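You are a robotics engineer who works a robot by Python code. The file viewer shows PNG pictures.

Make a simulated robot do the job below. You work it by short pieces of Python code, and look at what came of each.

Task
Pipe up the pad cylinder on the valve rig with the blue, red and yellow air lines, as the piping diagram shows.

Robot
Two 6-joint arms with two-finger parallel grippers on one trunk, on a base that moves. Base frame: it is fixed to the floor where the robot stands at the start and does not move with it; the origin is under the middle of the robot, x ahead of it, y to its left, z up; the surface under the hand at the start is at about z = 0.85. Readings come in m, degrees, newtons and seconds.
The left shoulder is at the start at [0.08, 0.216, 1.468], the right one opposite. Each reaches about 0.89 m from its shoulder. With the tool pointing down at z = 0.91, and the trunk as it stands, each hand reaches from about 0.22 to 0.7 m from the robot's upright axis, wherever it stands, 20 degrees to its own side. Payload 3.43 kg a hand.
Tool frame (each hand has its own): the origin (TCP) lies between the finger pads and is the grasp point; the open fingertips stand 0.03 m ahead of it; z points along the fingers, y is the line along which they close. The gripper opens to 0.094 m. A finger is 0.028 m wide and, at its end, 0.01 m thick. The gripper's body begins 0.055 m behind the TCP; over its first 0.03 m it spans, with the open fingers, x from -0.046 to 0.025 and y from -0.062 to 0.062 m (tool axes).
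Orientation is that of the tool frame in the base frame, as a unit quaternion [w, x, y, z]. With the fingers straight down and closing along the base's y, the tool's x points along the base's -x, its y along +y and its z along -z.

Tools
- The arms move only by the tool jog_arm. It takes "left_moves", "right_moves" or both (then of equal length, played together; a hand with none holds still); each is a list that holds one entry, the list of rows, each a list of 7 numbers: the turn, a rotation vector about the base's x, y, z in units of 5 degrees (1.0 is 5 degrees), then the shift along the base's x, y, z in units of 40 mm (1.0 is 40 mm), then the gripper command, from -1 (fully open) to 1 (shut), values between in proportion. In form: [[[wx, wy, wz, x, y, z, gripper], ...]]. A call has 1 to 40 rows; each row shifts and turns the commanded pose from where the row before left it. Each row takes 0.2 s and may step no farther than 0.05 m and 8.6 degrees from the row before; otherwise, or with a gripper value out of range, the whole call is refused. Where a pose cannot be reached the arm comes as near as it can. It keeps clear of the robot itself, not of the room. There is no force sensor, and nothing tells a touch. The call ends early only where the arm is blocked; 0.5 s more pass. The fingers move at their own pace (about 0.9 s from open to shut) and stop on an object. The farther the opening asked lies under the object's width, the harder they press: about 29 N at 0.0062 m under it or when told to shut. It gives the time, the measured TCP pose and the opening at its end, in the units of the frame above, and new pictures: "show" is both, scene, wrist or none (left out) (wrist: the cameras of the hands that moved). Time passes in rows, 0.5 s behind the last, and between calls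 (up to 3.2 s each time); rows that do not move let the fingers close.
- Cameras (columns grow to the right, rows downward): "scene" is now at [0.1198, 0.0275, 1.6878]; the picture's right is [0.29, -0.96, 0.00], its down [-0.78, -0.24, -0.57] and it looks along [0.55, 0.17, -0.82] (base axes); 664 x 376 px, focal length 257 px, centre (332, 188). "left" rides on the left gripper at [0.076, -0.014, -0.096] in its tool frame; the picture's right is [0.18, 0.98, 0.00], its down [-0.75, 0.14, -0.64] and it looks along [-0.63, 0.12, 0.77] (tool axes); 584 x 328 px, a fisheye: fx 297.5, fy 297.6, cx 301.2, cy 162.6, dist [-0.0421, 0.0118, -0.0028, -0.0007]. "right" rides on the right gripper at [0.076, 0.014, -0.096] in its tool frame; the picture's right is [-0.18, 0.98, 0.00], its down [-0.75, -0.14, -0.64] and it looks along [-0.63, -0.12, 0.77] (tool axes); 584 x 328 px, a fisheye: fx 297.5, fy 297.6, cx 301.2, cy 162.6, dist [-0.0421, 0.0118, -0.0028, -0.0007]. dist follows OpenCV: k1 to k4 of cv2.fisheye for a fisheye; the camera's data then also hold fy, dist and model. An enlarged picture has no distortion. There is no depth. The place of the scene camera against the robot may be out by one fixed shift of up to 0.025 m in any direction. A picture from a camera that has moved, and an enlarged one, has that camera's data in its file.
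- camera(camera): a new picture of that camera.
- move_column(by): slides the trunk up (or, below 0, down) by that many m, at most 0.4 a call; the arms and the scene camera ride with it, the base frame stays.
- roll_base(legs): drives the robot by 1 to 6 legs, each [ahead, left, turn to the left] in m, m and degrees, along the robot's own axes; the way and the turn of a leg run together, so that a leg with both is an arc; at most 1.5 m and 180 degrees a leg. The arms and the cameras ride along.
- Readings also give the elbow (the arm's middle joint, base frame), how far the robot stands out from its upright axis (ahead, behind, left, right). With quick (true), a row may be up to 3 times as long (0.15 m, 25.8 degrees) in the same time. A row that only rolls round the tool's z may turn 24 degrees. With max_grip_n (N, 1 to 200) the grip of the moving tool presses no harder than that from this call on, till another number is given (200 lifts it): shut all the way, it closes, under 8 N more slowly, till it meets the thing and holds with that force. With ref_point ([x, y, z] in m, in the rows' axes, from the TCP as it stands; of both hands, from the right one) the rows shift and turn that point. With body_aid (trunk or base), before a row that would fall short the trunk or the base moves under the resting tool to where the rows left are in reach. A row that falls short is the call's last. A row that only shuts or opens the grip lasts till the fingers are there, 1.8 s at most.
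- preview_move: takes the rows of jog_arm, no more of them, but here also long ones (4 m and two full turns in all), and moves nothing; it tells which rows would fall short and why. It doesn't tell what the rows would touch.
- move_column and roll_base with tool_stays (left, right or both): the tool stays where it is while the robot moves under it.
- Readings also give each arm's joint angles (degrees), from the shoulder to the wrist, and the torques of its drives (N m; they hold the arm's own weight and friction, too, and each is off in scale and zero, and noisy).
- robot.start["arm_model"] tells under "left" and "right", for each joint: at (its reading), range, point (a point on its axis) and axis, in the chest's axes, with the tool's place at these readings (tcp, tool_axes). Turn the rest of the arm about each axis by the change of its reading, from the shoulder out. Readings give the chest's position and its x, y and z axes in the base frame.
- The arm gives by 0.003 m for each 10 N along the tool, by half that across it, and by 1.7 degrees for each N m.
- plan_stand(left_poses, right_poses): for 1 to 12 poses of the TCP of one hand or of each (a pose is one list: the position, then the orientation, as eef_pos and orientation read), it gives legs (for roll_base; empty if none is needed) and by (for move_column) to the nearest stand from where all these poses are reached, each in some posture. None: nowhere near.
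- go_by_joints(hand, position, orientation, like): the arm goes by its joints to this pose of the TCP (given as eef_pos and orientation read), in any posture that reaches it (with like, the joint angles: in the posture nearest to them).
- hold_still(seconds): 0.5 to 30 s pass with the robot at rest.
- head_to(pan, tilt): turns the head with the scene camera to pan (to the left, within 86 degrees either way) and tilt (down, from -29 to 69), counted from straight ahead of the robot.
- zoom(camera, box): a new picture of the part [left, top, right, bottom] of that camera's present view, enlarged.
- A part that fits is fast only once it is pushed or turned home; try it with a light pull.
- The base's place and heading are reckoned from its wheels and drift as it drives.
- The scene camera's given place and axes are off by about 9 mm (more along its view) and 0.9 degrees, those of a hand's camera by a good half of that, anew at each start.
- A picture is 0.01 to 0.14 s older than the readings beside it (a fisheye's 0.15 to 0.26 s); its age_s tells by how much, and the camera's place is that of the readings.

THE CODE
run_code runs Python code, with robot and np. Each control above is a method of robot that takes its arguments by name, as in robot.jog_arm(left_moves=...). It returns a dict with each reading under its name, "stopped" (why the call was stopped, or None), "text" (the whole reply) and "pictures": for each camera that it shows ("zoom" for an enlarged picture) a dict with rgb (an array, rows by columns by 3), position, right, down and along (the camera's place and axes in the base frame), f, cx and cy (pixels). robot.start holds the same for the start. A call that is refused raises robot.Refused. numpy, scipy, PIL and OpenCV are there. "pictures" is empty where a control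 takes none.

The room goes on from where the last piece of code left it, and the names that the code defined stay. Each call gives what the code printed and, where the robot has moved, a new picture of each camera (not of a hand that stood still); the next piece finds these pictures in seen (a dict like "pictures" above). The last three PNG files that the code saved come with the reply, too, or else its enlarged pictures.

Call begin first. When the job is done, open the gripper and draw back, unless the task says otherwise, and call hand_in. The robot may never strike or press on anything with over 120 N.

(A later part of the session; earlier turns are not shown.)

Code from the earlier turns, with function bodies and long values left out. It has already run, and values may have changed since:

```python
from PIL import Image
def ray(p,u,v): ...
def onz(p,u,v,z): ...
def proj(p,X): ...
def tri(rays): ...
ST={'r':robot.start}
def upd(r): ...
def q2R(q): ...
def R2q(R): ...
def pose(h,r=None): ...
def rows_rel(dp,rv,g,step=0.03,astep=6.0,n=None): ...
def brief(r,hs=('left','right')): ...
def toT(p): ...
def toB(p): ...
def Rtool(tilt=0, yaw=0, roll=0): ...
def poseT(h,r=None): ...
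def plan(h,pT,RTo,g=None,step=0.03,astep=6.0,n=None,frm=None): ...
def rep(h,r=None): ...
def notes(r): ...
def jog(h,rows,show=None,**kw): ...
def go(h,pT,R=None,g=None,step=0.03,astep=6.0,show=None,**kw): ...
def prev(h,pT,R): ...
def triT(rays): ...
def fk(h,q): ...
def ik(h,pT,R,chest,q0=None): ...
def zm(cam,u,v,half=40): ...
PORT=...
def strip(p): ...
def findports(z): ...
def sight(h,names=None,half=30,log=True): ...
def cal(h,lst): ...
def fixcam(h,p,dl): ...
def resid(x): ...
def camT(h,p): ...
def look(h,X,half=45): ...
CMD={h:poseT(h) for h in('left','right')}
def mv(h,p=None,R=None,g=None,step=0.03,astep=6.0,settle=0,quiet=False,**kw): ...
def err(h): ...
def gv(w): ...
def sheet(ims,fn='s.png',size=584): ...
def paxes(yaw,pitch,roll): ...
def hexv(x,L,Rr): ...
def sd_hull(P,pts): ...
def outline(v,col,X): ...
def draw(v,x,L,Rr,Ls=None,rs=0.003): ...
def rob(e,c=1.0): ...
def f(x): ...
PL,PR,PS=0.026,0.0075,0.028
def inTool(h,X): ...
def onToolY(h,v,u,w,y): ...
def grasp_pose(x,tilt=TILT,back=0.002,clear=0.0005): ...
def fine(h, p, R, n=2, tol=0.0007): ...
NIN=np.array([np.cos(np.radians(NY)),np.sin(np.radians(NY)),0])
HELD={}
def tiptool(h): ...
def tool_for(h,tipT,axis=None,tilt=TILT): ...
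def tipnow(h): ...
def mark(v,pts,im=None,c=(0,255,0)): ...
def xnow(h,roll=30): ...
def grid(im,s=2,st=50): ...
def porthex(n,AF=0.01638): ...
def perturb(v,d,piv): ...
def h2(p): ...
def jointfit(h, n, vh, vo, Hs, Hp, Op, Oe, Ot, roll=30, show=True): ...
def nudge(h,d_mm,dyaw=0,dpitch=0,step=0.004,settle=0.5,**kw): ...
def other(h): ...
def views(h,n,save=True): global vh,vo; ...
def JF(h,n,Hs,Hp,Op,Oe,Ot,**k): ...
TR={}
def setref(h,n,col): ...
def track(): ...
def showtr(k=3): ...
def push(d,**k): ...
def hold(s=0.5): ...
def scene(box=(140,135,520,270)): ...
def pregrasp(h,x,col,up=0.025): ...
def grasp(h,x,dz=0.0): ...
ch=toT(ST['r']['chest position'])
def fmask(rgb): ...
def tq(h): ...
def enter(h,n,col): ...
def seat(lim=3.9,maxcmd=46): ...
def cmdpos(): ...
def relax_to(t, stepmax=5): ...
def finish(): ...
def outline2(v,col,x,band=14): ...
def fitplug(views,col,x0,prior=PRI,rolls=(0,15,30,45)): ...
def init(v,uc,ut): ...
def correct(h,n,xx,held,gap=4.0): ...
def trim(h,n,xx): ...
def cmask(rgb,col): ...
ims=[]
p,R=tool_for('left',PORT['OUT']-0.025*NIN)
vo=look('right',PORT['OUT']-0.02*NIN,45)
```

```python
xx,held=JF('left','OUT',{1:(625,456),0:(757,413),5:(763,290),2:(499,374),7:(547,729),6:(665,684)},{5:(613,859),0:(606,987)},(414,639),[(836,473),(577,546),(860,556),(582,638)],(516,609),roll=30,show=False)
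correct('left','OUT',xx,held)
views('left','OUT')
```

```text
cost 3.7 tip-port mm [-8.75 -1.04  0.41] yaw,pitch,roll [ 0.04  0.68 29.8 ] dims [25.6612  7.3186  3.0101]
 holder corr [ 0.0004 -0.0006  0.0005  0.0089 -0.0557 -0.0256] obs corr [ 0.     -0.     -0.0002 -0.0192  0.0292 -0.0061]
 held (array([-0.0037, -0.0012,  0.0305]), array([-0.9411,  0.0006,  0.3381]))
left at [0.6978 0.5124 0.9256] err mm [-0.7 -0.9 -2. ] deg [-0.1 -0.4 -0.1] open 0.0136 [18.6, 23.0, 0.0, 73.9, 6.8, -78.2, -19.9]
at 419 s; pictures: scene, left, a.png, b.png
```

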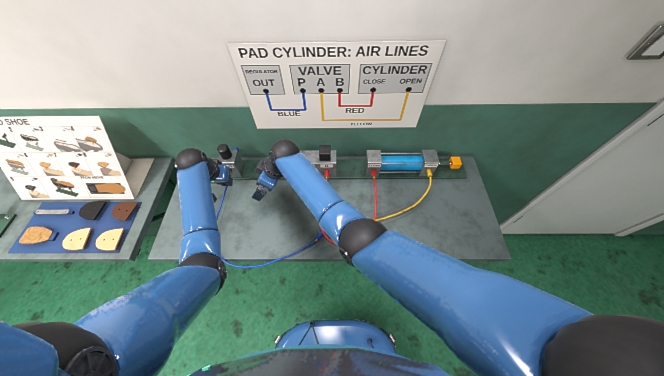

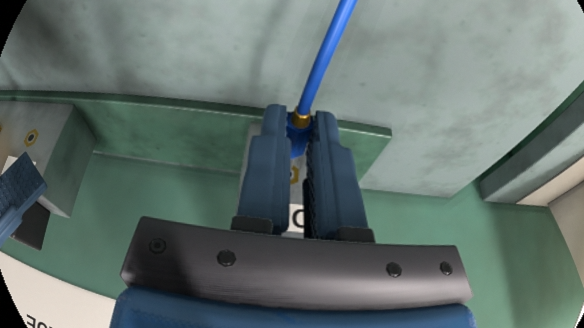

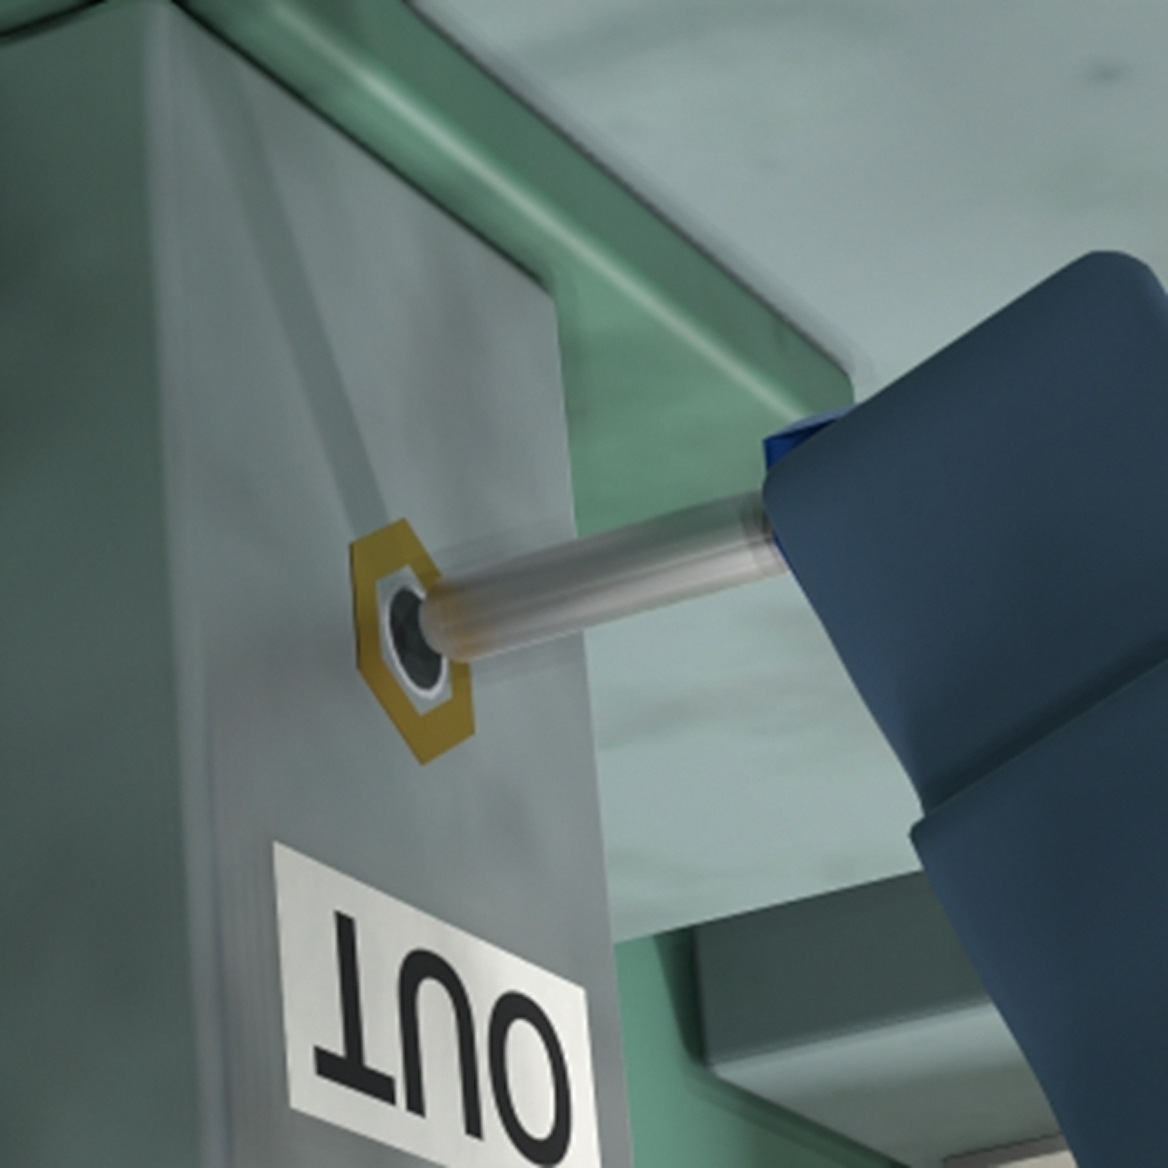

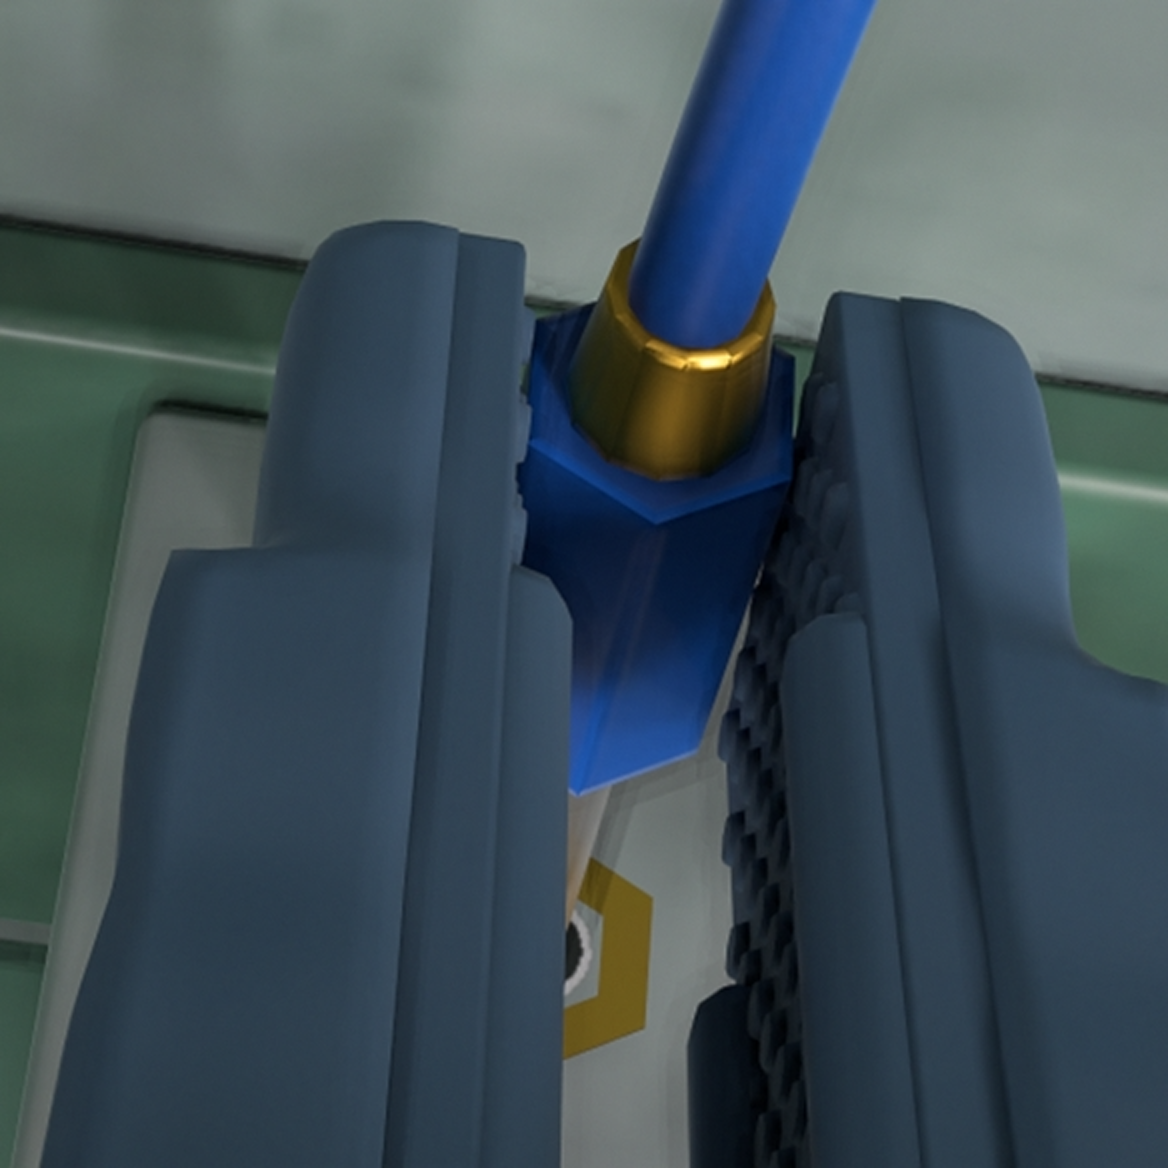

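```python
xx,held=JF('left','OUT',{1:(657,522),0:(789,479),5:(795,357),2:(531,441),7:(579,795),6:(697,750)},{5:(653,898),0:(644,1027)},(415,639),[(762,490),(445,577),(786,572),(472,659)],(452,619),roll=30,show=False)
trim('left','OUT',xx)
ok=enter('left','OUT','blue');a=TR['ims'][-1]
if ok: seat(lim=3.2)
TR['ims']=[a]+TR['ims'][-2:];showtr()
```

```text
cost 2.6 tip-port mm [-3.59 -0.76 -0.33] yaw,pitch,roll [-0.02  0.11 29.71] dims [25.7313  7.3543  2.9703]
 holder corr [ 0.0006 -0.0004  0.0001 -0.0301 -0.0122 -0.0358] obs corr [ 0.     -0.0002 -0.0003 -0.0331 -0.0357  0.0163]
 held (array([-0.0049, -0.0004,  0.0296]), array([-0.9409,  0.0021,  0.3388]))
cmd 0.0 finger 0.0 lag 0.0 | sleeve px 0 | open 0.0136 [-0.11, 21.13, 0.65, 8.53, -0.01, 0.15, -0.1]
cmd 2.5 finger 2.2 lag 0.3 | sleeve px -276 | open 0.0136 [-0.15, 20.67, 0.67, 8.71, 0.0, 0.14, -0.09]
cmd 5.0 finger 5.1 lag -0.1 | sleeve px 0 | open 0.0136 [0.0, 21.88, 0.71, 8.33, -0.06, 0.17, -0.09]
cmd 7.5 finger 7.5 lag -0.0 | sleeve px 0 | open 0.0136 [0.09, 20.69, 0.65, 8.23, -0.11, 0.15, -0.07]
cmd 10.0 finger 10.0 lag -0.0 | sleeve px -276 | open 0.0136 [0.15, 21.4, 0.6, 9.11, -0.07, 0.16, -0.08]
cmd 14.0 finger 13.1 lag 0.9 | sleeve px -276 | open 0.0136 [0.43, 23.45, 0.67, 8.91, -0.2, 0.61, -0.04]
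cmd 18.0 finger 16.8 lag 1.2 | sleeve px -276 | open 0.0136 [0.2, 24.74, 0.63, 9.36, -0.18, 0.74, -0.02]
cmd 22.0 finger 21.2 lag 0.8 | sleeve px -276 | open 0.0136 [0.01, 25.53, 0.69, 9.39, -0.04, 0.98, -0.02]
cmd 26.0 finger 22.9 lag 3.1 | sleeve px -1 | open 0.0136 [-0.53, 27.76, 0.69, 9.98, 0.15, 1.53, -0.04]
cmd 30.0 finger 27.3 lag 2.7 | sleeve px -1 | open 0.0136 [-0.78, 27.56, 0.55, 10.51, 0.25, 1.5, -0.08]
cmd 32.0 finger 28.6 lag 3.4 | sleeve px -276 | open 0.0136 [-1.19, 29.98, 0.67, 10.83, 0.46, 1.75, -0.07]
cmd 34.0 finger 31.0 lag 3.0 | sleeve px -1 | open 0.0136 [-1.26, 28.88, 0.61, 10.51, 0.44, 1.53, -0.08]
cmd 36.0 finger 32.3 lag 3.7 | sleeve px -1 | open 0.0136 [-1.25, 28.37, 0.62, 9.97, 0.42, 1.51, -0.09]
cmd 38.0 finger 34.3 lag 3.7 | sleeve px 0 | open 0.0136 [-1.4, 29.18, 0.59, 10.25, 0.48, 1.71, -0.08]
cmd 40.0 finger 34.5 lag 5.5 | sleeve px 0 | open 0.0136 [-1.16, 32.02, 0.67, 10.83, 0.4, 2.25, -0.07]
cmd 42.0 finger 34.9 lag 7.1 | sleeve px 1 | open 0.0136 [-1.39, 34.32, 0.65, 11.8, 0.51, 2.84, -0.07]
cmd 44.0 finger 35.7 lag 8.3 | sleeve px 2 | open 0.0136 [-1.97, 37.64, 0.68, 13.43, 0.77, 3.75, -0.06]
at 438 s; pictures: scene, right, left, s.png
```

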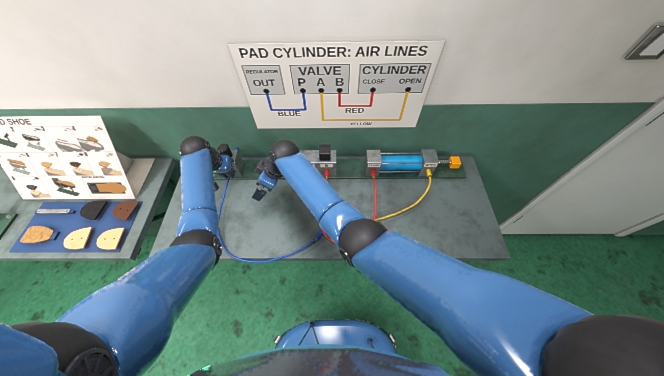

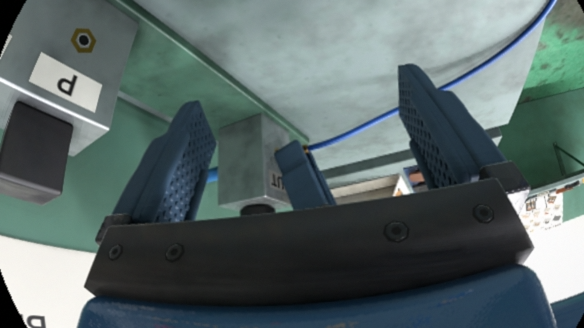

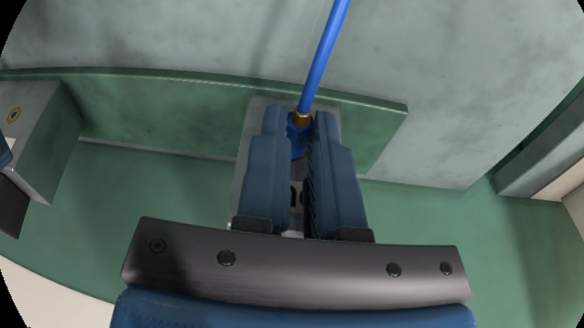

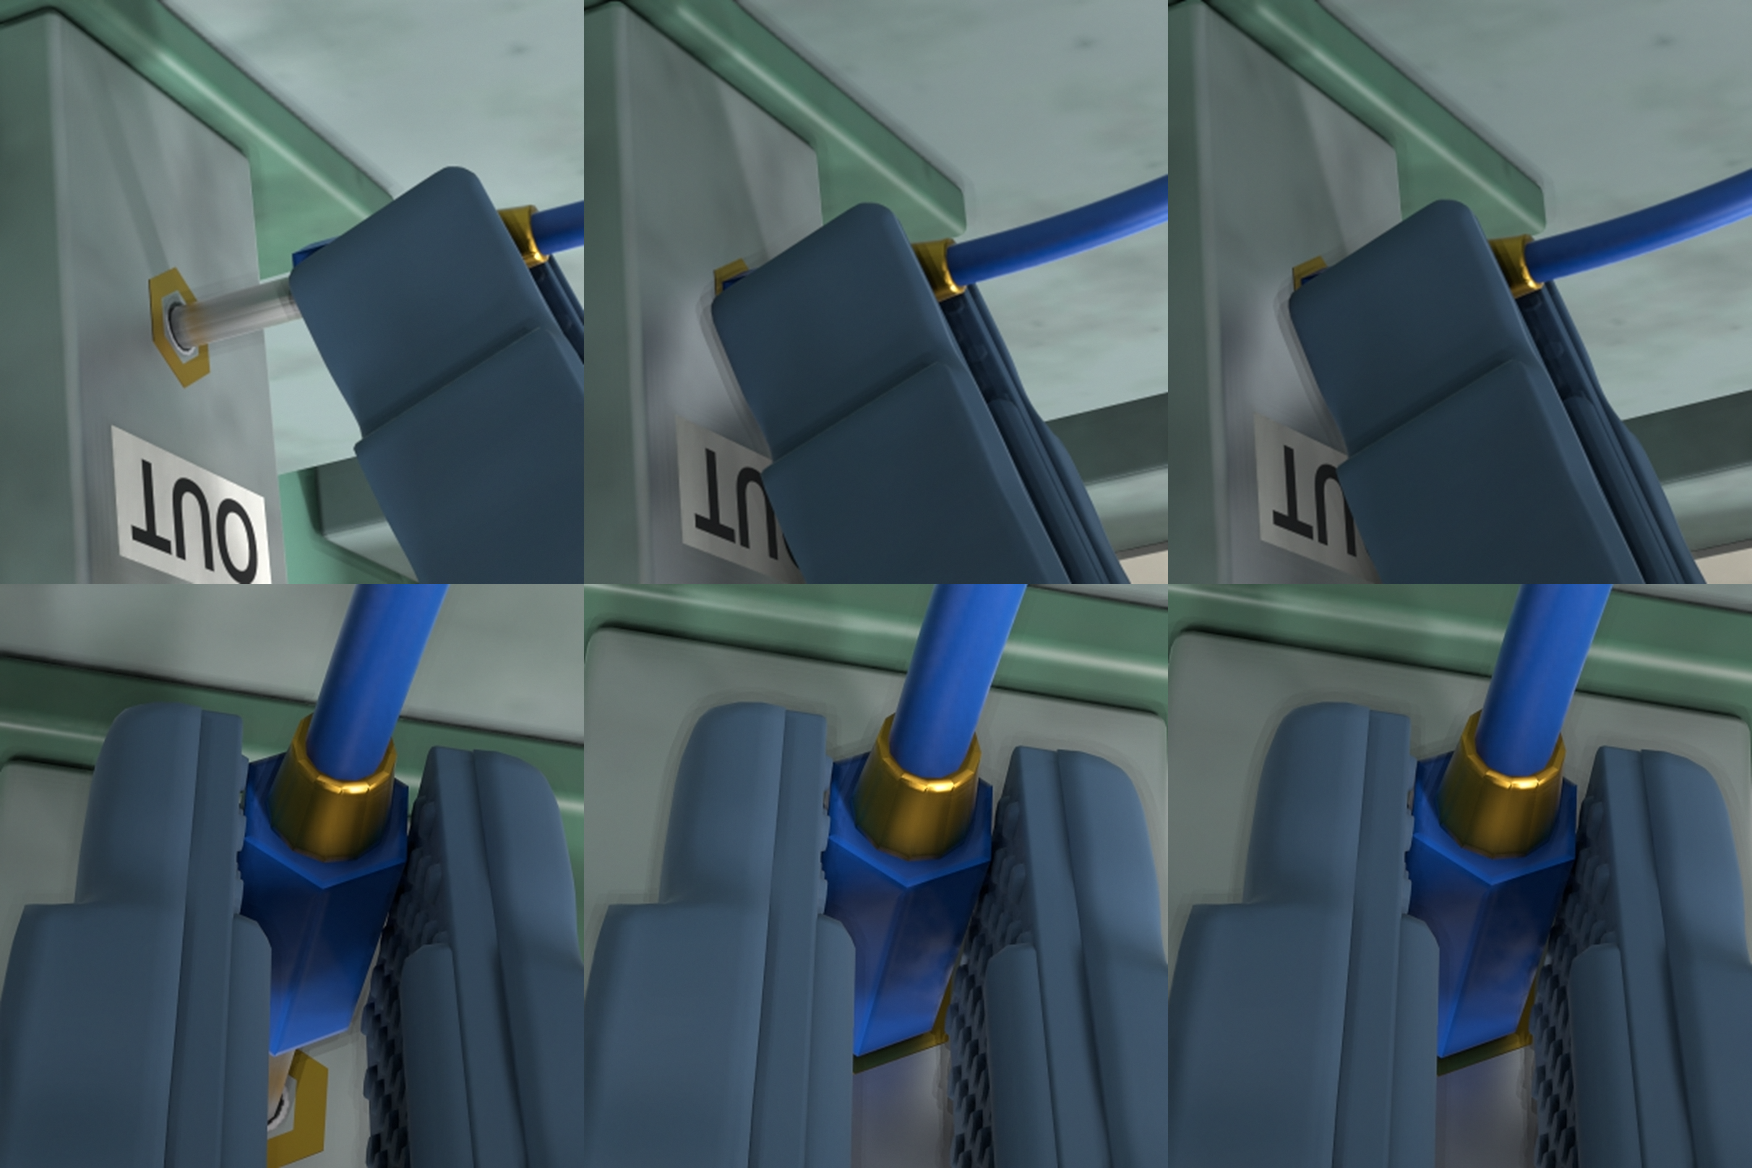

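```python
finish()
mv('right',[0.62,0.25,1.02],Rtool(30,60),quiet=True)
mv('right',[0.60,-0.12,1.02],Rtool(28,20),quiet=True,settle=0.5)
Z=scene((240,180,400,270));Image.fromarray(Z['rgb']).save('a.png')
```

```text
cmd 39.0 finger 34.1 lag 4.9 | sleeve px 2 | open 0.0136 [-1.49, 31.75, 0.63, 11.95, 0.58, 2.24, -0.11]
cmd 34.0 finger 32.9 lag 1.1 | sleeve px 3 | open 0.0136 [-0.53, 26.17, 0.66, 9.97, 0.22, 0.91, -0.1]
cmd 29.7 finger 31.8 lag -2.2 | sleeve px 3 | open 0.0136 [1.1, 23.48, 0.66, 9.02, -0.35, 0.09, -0.09]
cmd 27.6 finger 31.2 lag -3.6 | sleeve px 3 | open 0.0136 [1.91, 18.84, 0.6, 7.93, -0.7, -0.83, -0.08]
cmd 32.6 finger 32.7 lag -0.1 | sleeve px 3 | open 0.0136 [0.89, 27.41, 0.62, 10.27, -0.31, 0.67, -0.05]
cmd 37.6 finger 34.1 lag 3.5 | sleeve px 2 | open 0.0136 [-0.3, 30.75, 0.64, 11.64, 0.09, 1.89, -0.02]
cmd 39.1 finger 34.1 lag 5.0 | sleeve px 2 | open 0.0136 [-0.47, 32.79, 0.6, 11.57, 0.2, 2.21, -0.04]
cmd 39.8 finger 34.4 lag 5.4 | sleeve px 2 | open 0.0136 [-0.63, 34.01, 0.61, 12.07, 0.25, 2.48, -0.04]
cmd 34.8 finger 33.1 lag 1.7 | sleeve px 2 | open 0.0136 [0.33, 27.22, 0.67, 10.51, -0.09, 1.35, -0.07]
cmd 31.9 finger 32.7 lag -0.8 | sleeve px 2 | open 0.0136 [0.1, 25.61, 0.65, 10.18, -0.03, 0.65, -0.07]
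cmd 30.9 finger 32.4 lag -1.5 | sleeve px 2 | open 0.0136 [0.29, 23.14, 0.6, 9.47, -0.08, 0.13, -0.08]
cmd 30.9 finger 35.8 lag -4.9 | sleeve px 2 | open 0.0296 [-0.06, 22.8, 0.64, 8.42, -0.01, 0.13, -0.09]
left at [0.6889 0.514  0.9858] err mm [-0.4  0.2 -2.1] deg [-0.1  0.2  0. ] open 0.0296 [19.1, 22.7, 0.0, 85.3, 6.6, -89.8, -19.0]
cmd -9.1 finger 45.4 lag -54.5 | sleeve px -238 | open 0.0296 [-0.12, 21.12, 0.64, 8.48, -0.04, 0.1, -0.08]
at 460 s; pictures: scene, right, left, s.png, a.png
```

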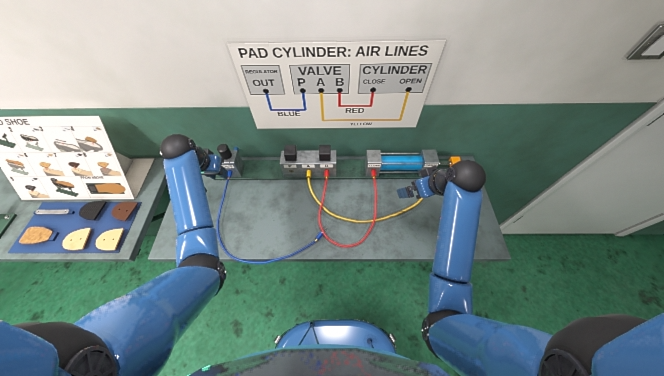

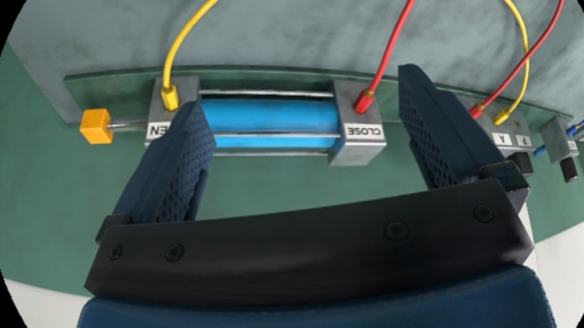

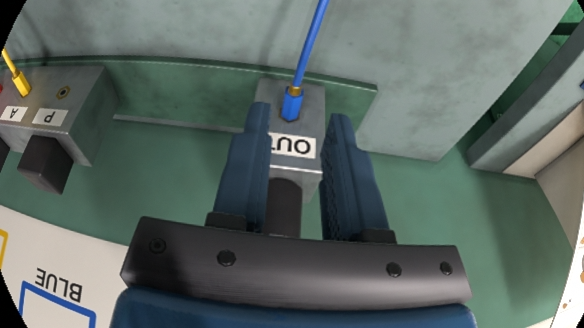

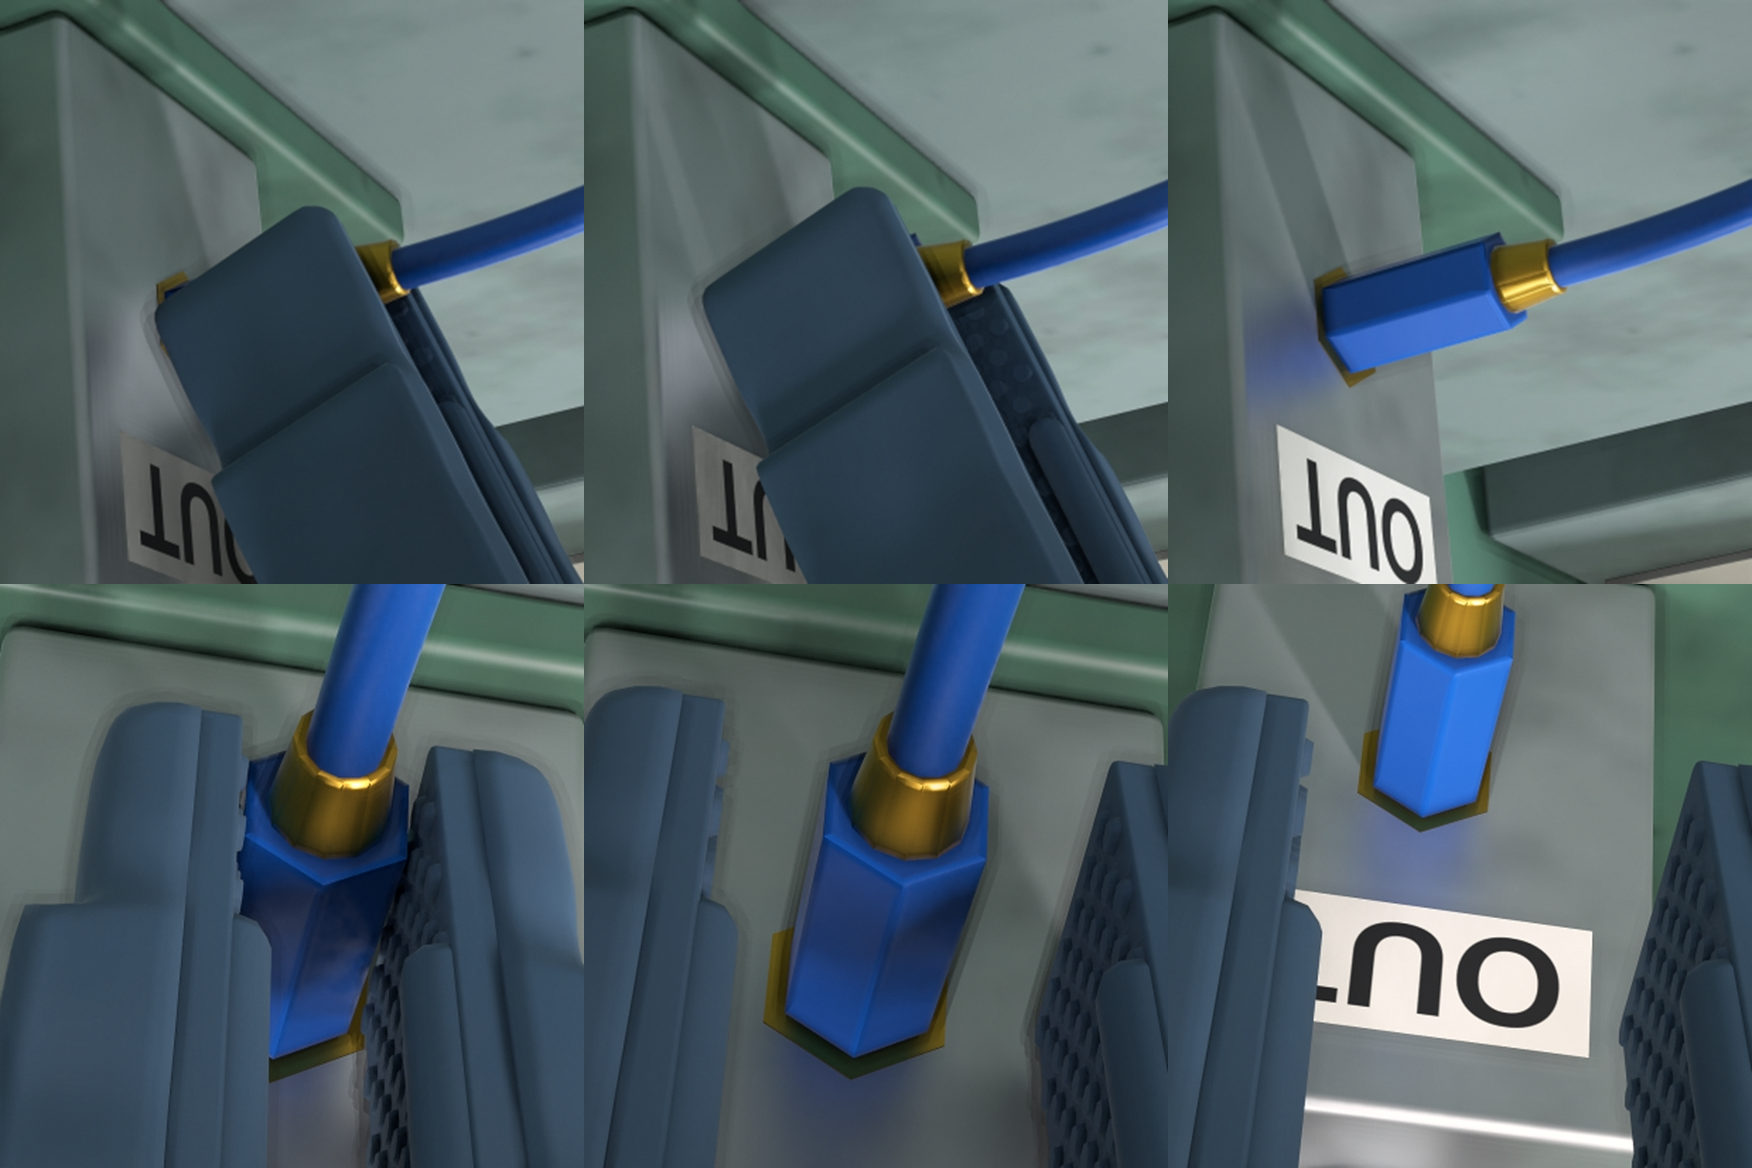

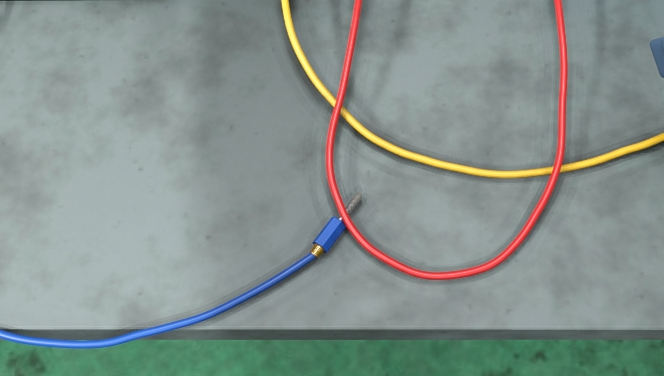

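```python
X=onz(Z,329,234,0.857);T_=onz(Z,358,197,0.857);print(X,T_,np.degrees(np.arctan2(*(T_-X)[1::-1])))
mv('left',[0.60,0.45,1.0],Rtool(22,-10),g=gv(0.028),quiet=True)
print(ik('left',X+[-0.0,0.025,0.09],Rtool(20,-35),ch))
mv('left',X+[-0.0,0.025,0.09],Rtool(20,-35),settle=0.5)
V=[look('left',X,70)]
sheet([mark(v,[X]) for v in V],size=800)
```

```text
[0.5139 0.181  0.857 ] [0.5453 0.1585 0.857 ] -35.52506569587705
(array([-20.,  -5., 114.,   5., -90., -14.]), 0.0)
left at [0.5137 0.2073 0.9462] err mm [-0.2  1.3 -0.8] deg [-0.3 -0.   0. ] open 0.0276 [-20.0, -5.6, 0.0, 114.1, 5.4, -89.0, -14.2]
at 464 s; pictures: scene, left, s.png
```

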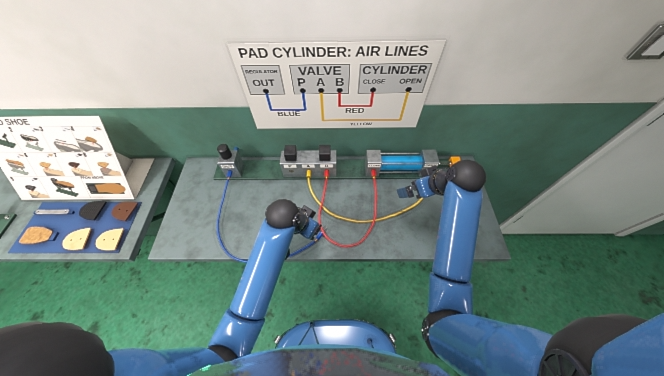

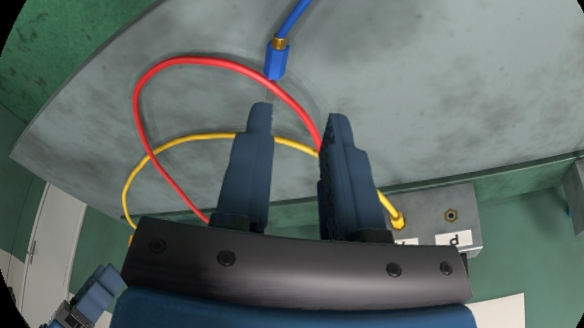

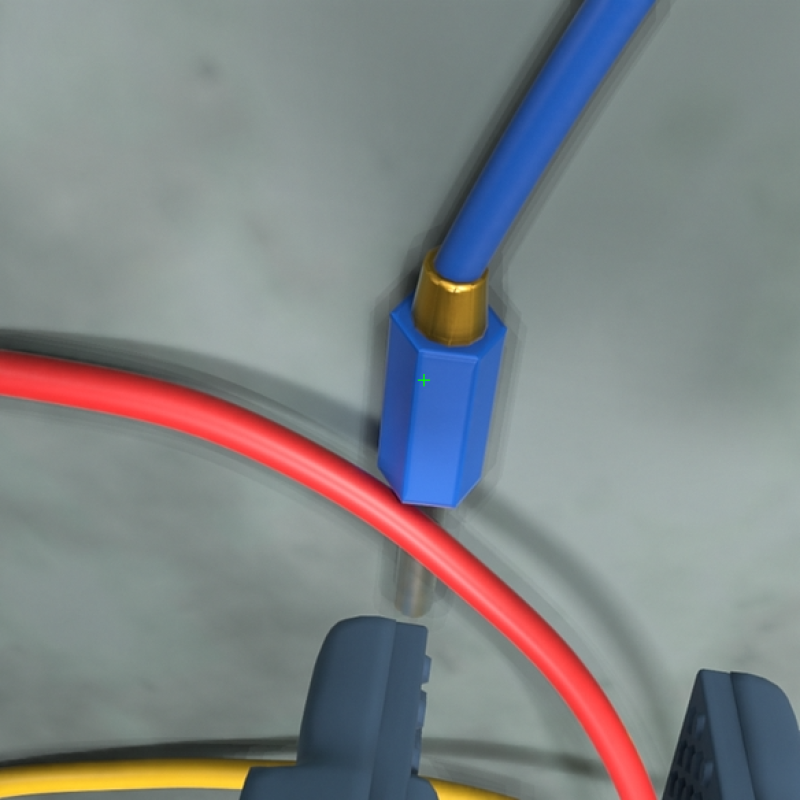

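```python
k=584/800
x1=fitplug([V[0]],'blue',init(V[0],(441*k,405*k),(414*k,603*k)))
mv('left',g=gv(0.024),quiet=True)
v,x2=pregrasp('left',x1,'blue',up=0.028)
sheet([draw(V[0],x1,PL,PR,PS),draw(v,x2,PL,PR,PS)])
```

```text
plug [  0.5178   0.1812   0.8571 -35.1383   0.0242  56.6377] cost 4.3 [160]
left at [0.5068 0.1887 0.9098] err mm [ 0.7 -0.7 -1.7] deg [-0.3  0.1  0.2] open 0.0235 [-23.4, -6.3, 0.0, 108.4, 4.3, -82.4, -11.4]
plug [  0.5179   0.1823   0.8574 -35.3198   0.0861  58.1194] cost 10.6 [235]
at 466 s; pictures: scene, left, s.png
```

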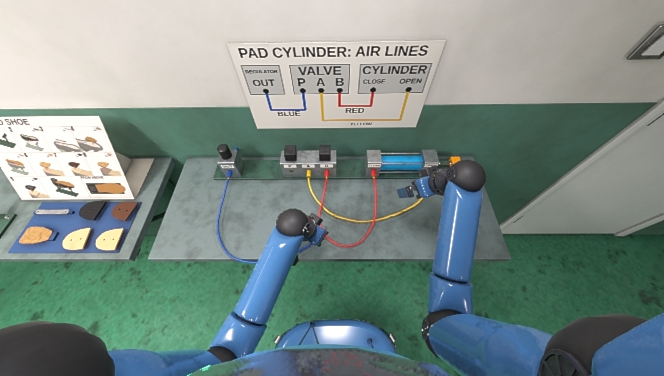

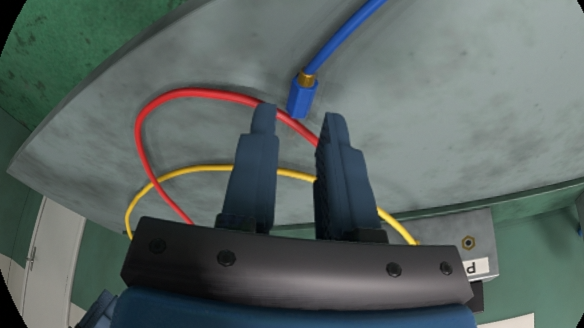

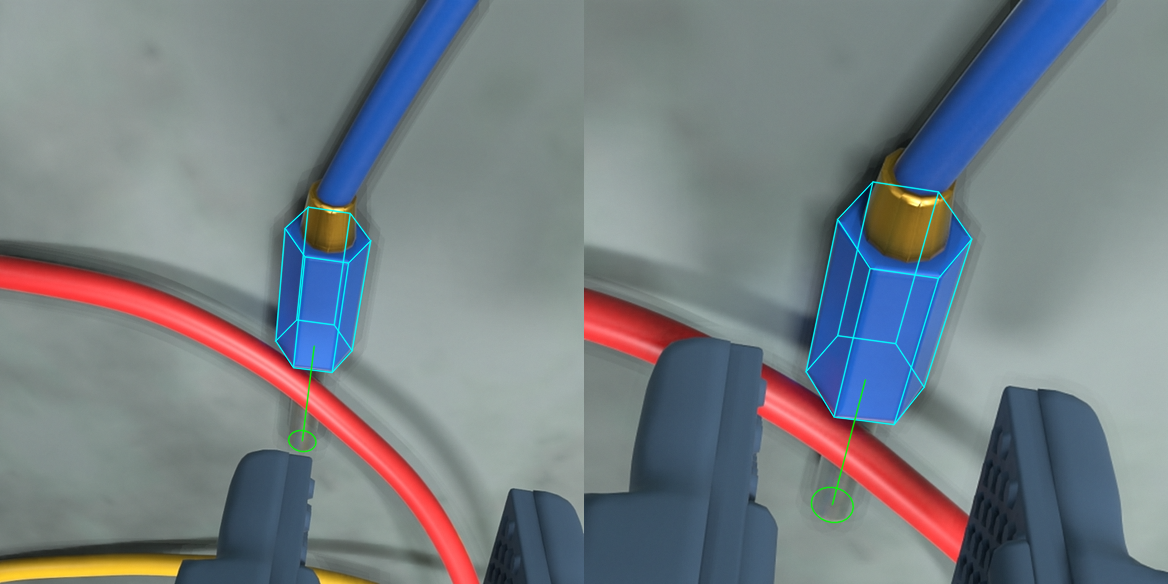

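```python
xm=(x1+x2)/2;xm[2]=0.857
g0,gR=grasp_pose(xm,back=0.014,clear=0.001)
mv('left',g0+[0,0,0.025],gR,step=0.008,quiet=True)
mv('left',g0+[0,0,0.006],gR,step=0.006,quiet=True)
mv('left',g0+[0,0,0.0005],gR,step=0.003,settle=0.5);print(ST['r']['left_joint torques'])
va=look('left',xm[:3],55)
gp,gR=grasp_pose(xm,back=0.0055,clear=0.001)
mv('left',gp+[0,0,0.0005],gR,step=0.002,settle=0.5);print(ST['r']['left_joint torques'])
vb=look('left',xm[:3],55)
sheet([va['rgb'],draw(vb,xm,PL,PR,PS)])
```

```text
left at [0.4993 0.196  0.8829] err mm [ 1.3  0.2 -0.6] deg [-0.  -0.3  0.1] open 0.0237 [-22.9, -8.2, 0.0, 105.3, 4.5, -77.4, -12.8]
[-0.13, 6.37, 0.62, 7.2, -0.05, 0.06, -0.08]
left at [0.5057 0.1918 0.8834] err mm [ 0.7  1.  -0.1] deg [-0.2  0.1 -0.1] open 0.0235 [-23.1, -6.9, 0.0, 104.0, 4.5, -77.4, -12.5]
[0.0, 8.0, 0.61, 8.19, -0.08, 0.17, -0.08]
at 471 s; pictures: scene, left, s.png
```

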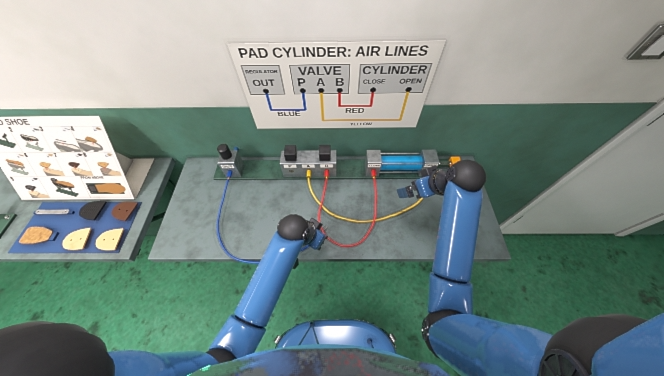

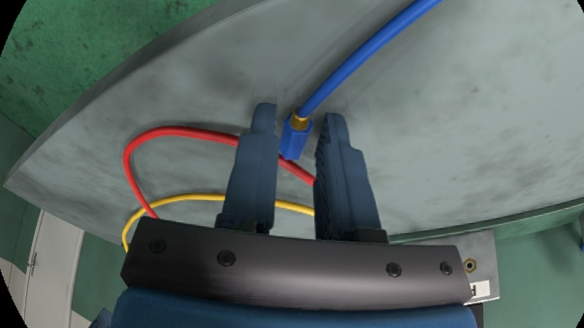

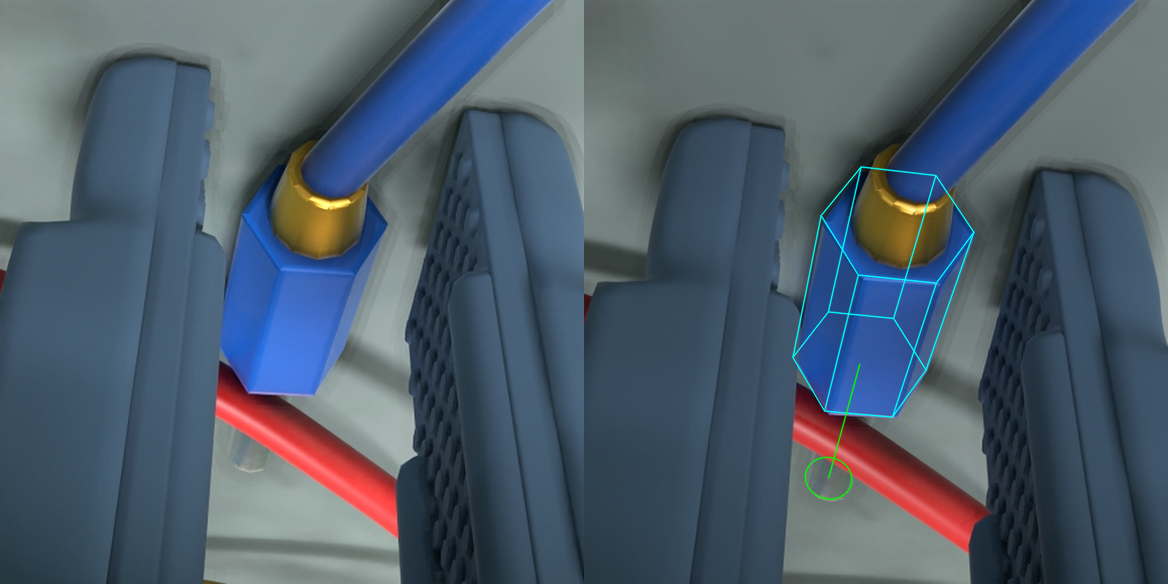

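```python
mv('left',g=1.0,settle=0.5)
a_=paxes(xm[3],0,0)[:,0];HELD['left']=((xm[:3]-gp)@gR*[1,0,1],a_@gR)
va=look('left',xm[:3],55)
mv('left',gp+[0,0,0.003]-0.005*a_,step=0.003,quiet=True)
mv('left',gp+[0,0,0.003]-0.042*a_,step=0.005,settle=0.5)
vb=look('left',xnow('left')[:3],55)
mv('left',CMD['left'][0]+[0,0.015,0.03],step=0.008,settle=0.5)
vc=look('left',xnow('left')[:3],55)
sheet([va['rgb'],vb['rgb'],draw(vc,xnow('left',0),PL,PR,PS)])
```

```text
left at [0.5059 0.1919 0.8835] err mm [0.9 1.  0. ] deg [-0.1  0.  -0.1] open 0.0117 [-23.1, -6.9, 0.0, 104.0, 4.4, -77.5, -12.5]
left at [0.4724 0.2142 0.8842] err mm [ 1.7 -0.9 -1.8] deg [-0.2  0.1 -0.1] open 0.0117 [-21.3, -13.3, 0.0, 110.2, 5.1, -77.4, -14.4]
left at [0.4725 0.2305 0.9164] err mm [1.9 0.4 0.4] deg [-0.2  0.1 -0.1] open 0.0117 [-18.2, -13.9, 0.0, 116.1, 6.1, -83.0, -17.0]
at 477 s; pictures: scene, left, s.png
```

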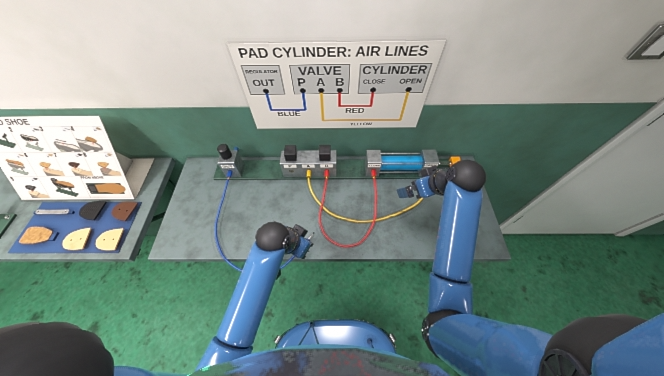

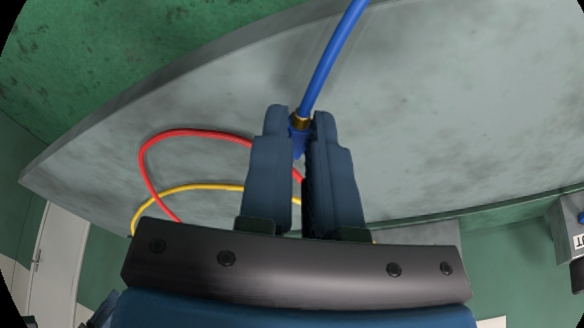

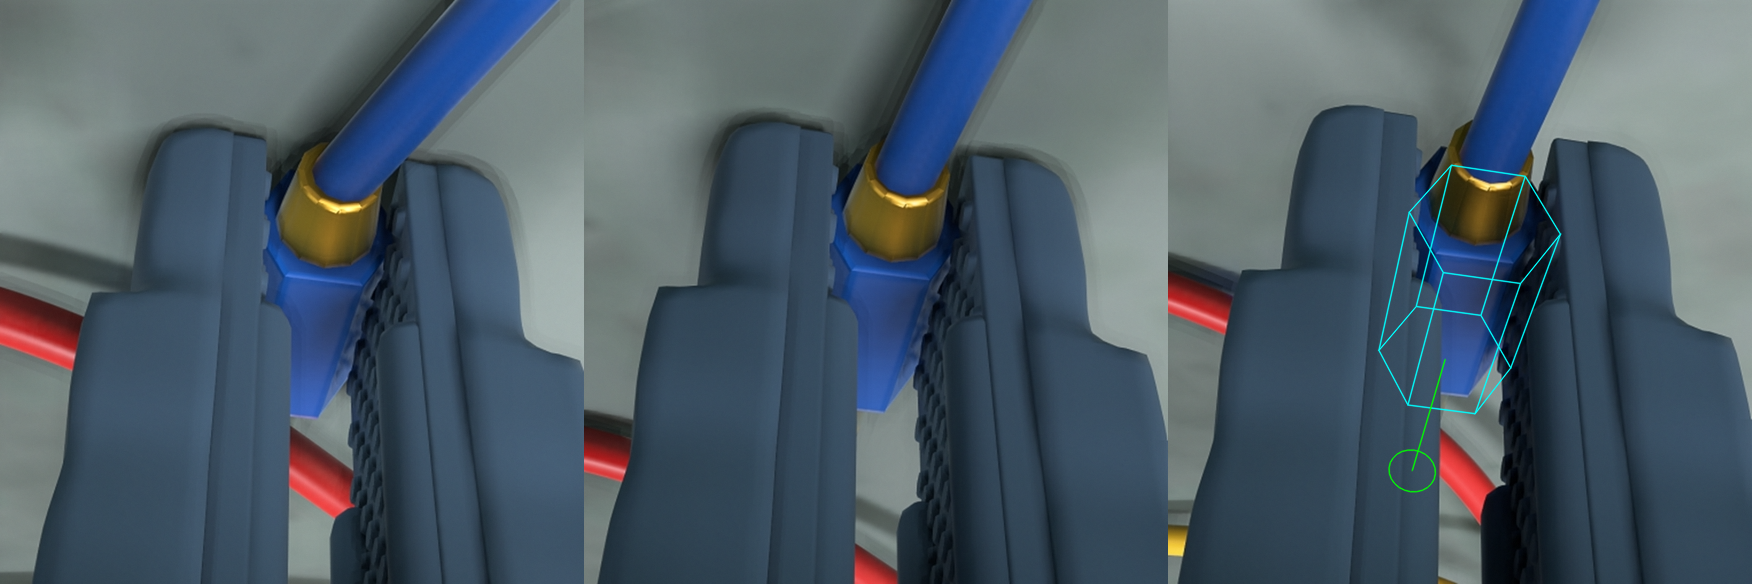

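```python
p,R=tool_for('left',PORT['P']-0.025*NIN)
mv('left',[0.53,0.27,0.97],Rtool(20,-15),step=0.015,astep=4,quiet=True)
mv('left',p+[-0.03,0,0.025],R,step=0.015,astep=4,quiet=True)
mv('left',p,R,step=0.01,settle=0.5);print(ST['r']['left_joint torques'])
Image.fromarray(scene()['rgb']).save('a.png')
mv('right',[0.62,0.03,1.01],Rtool(30,55),g=-1.0,quiet=True)
mv('right',[0.66,0.13,0.97],Rtool(30,72),settle=0.5)
vo=look('right',PORT['P']-0.02*NIN,45)
sheet([mark(vo,[PORT['P']],draw(vo,xnow('left',0),PL,PR,PS))],size=800)
```

```text
left at [0.6742 0.2883 0.9247] err mm [ 0.5  0.2 -0.8] deg [-0.3  0.1 -0.2] open 0.0117 [-8.3, 15.0, 0.0, 85.4, -2.2, -80.6, 7.3]
[-0.15, 17.55, 0.59, 8.59, -0.16, 0.17, -0.09]
right at [0.6618 0.1327 0.9687] err mm [ 1.8  2.7 -1.3] deg [-0.2  0.3 -0. ] open 0.0943 [-13.3, 20.9, 0.0, 82.2, 25.3, -86.9, -56.2]
at 487 s; pictures: scene, right, left, a.png, s.png
```

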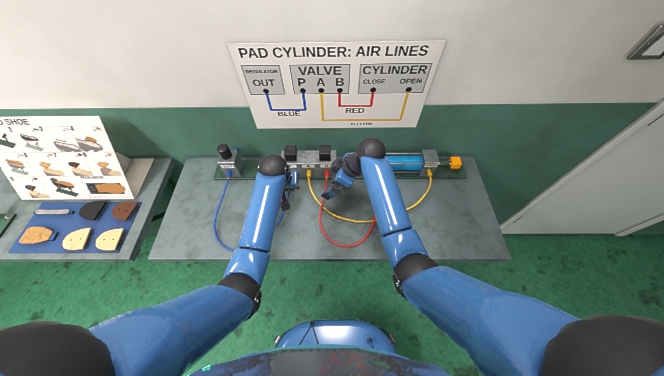

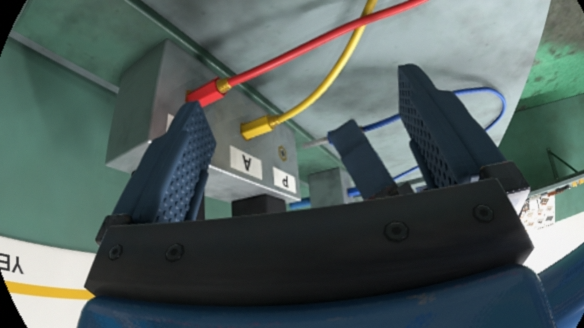

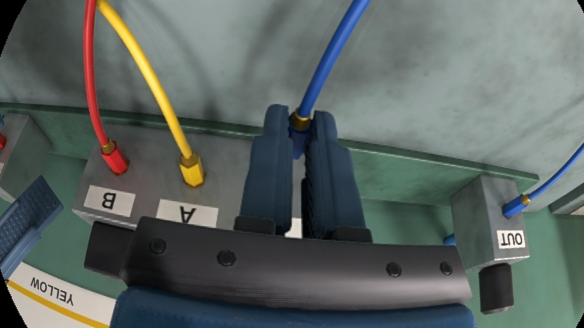

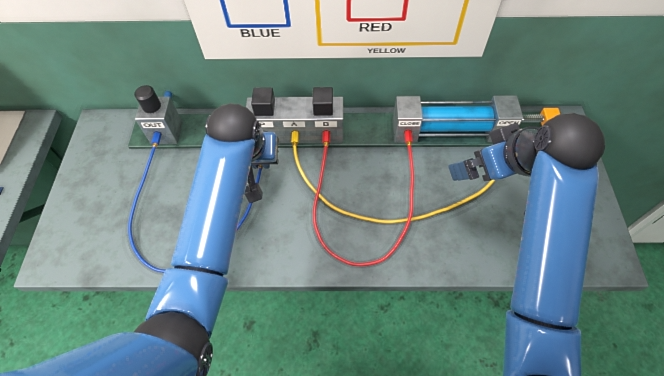

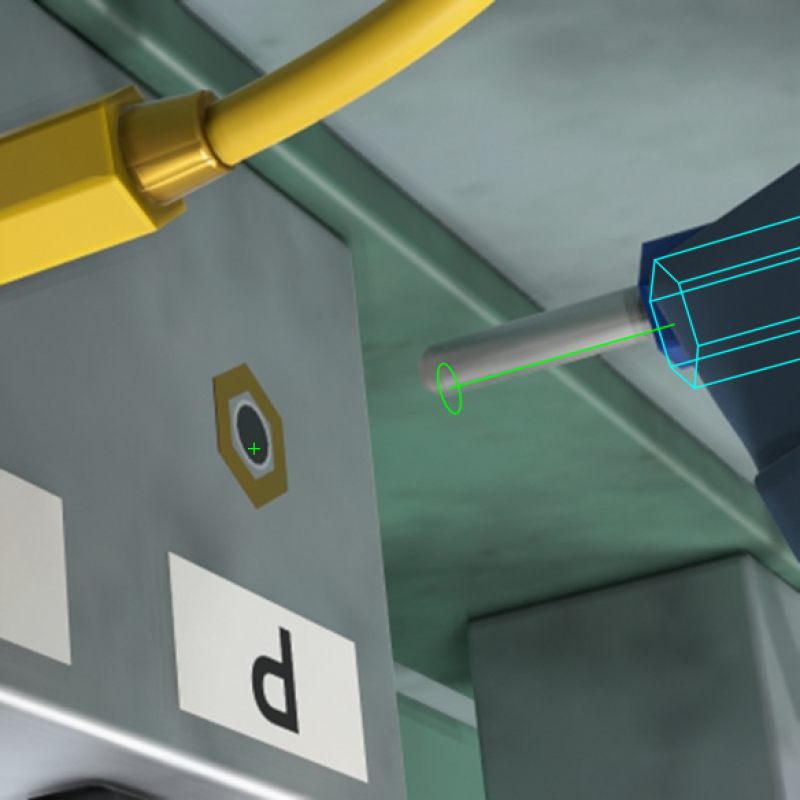

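```python
nudge('left',[16,-0.7,1.0],step=0.006)
views('left','P')
```

```text
left at [0.6898 0.2871 0.9259] err mm [ 0.1 -0.1 -0.6] deg [-0.3  0.1 -0.2] open 0.0117 [-8.2, 17.6, 0.0, 81.9, -2.2, -79.6, 7.2]
at 488 s; pictures: scene, left, a.png, b.png
```

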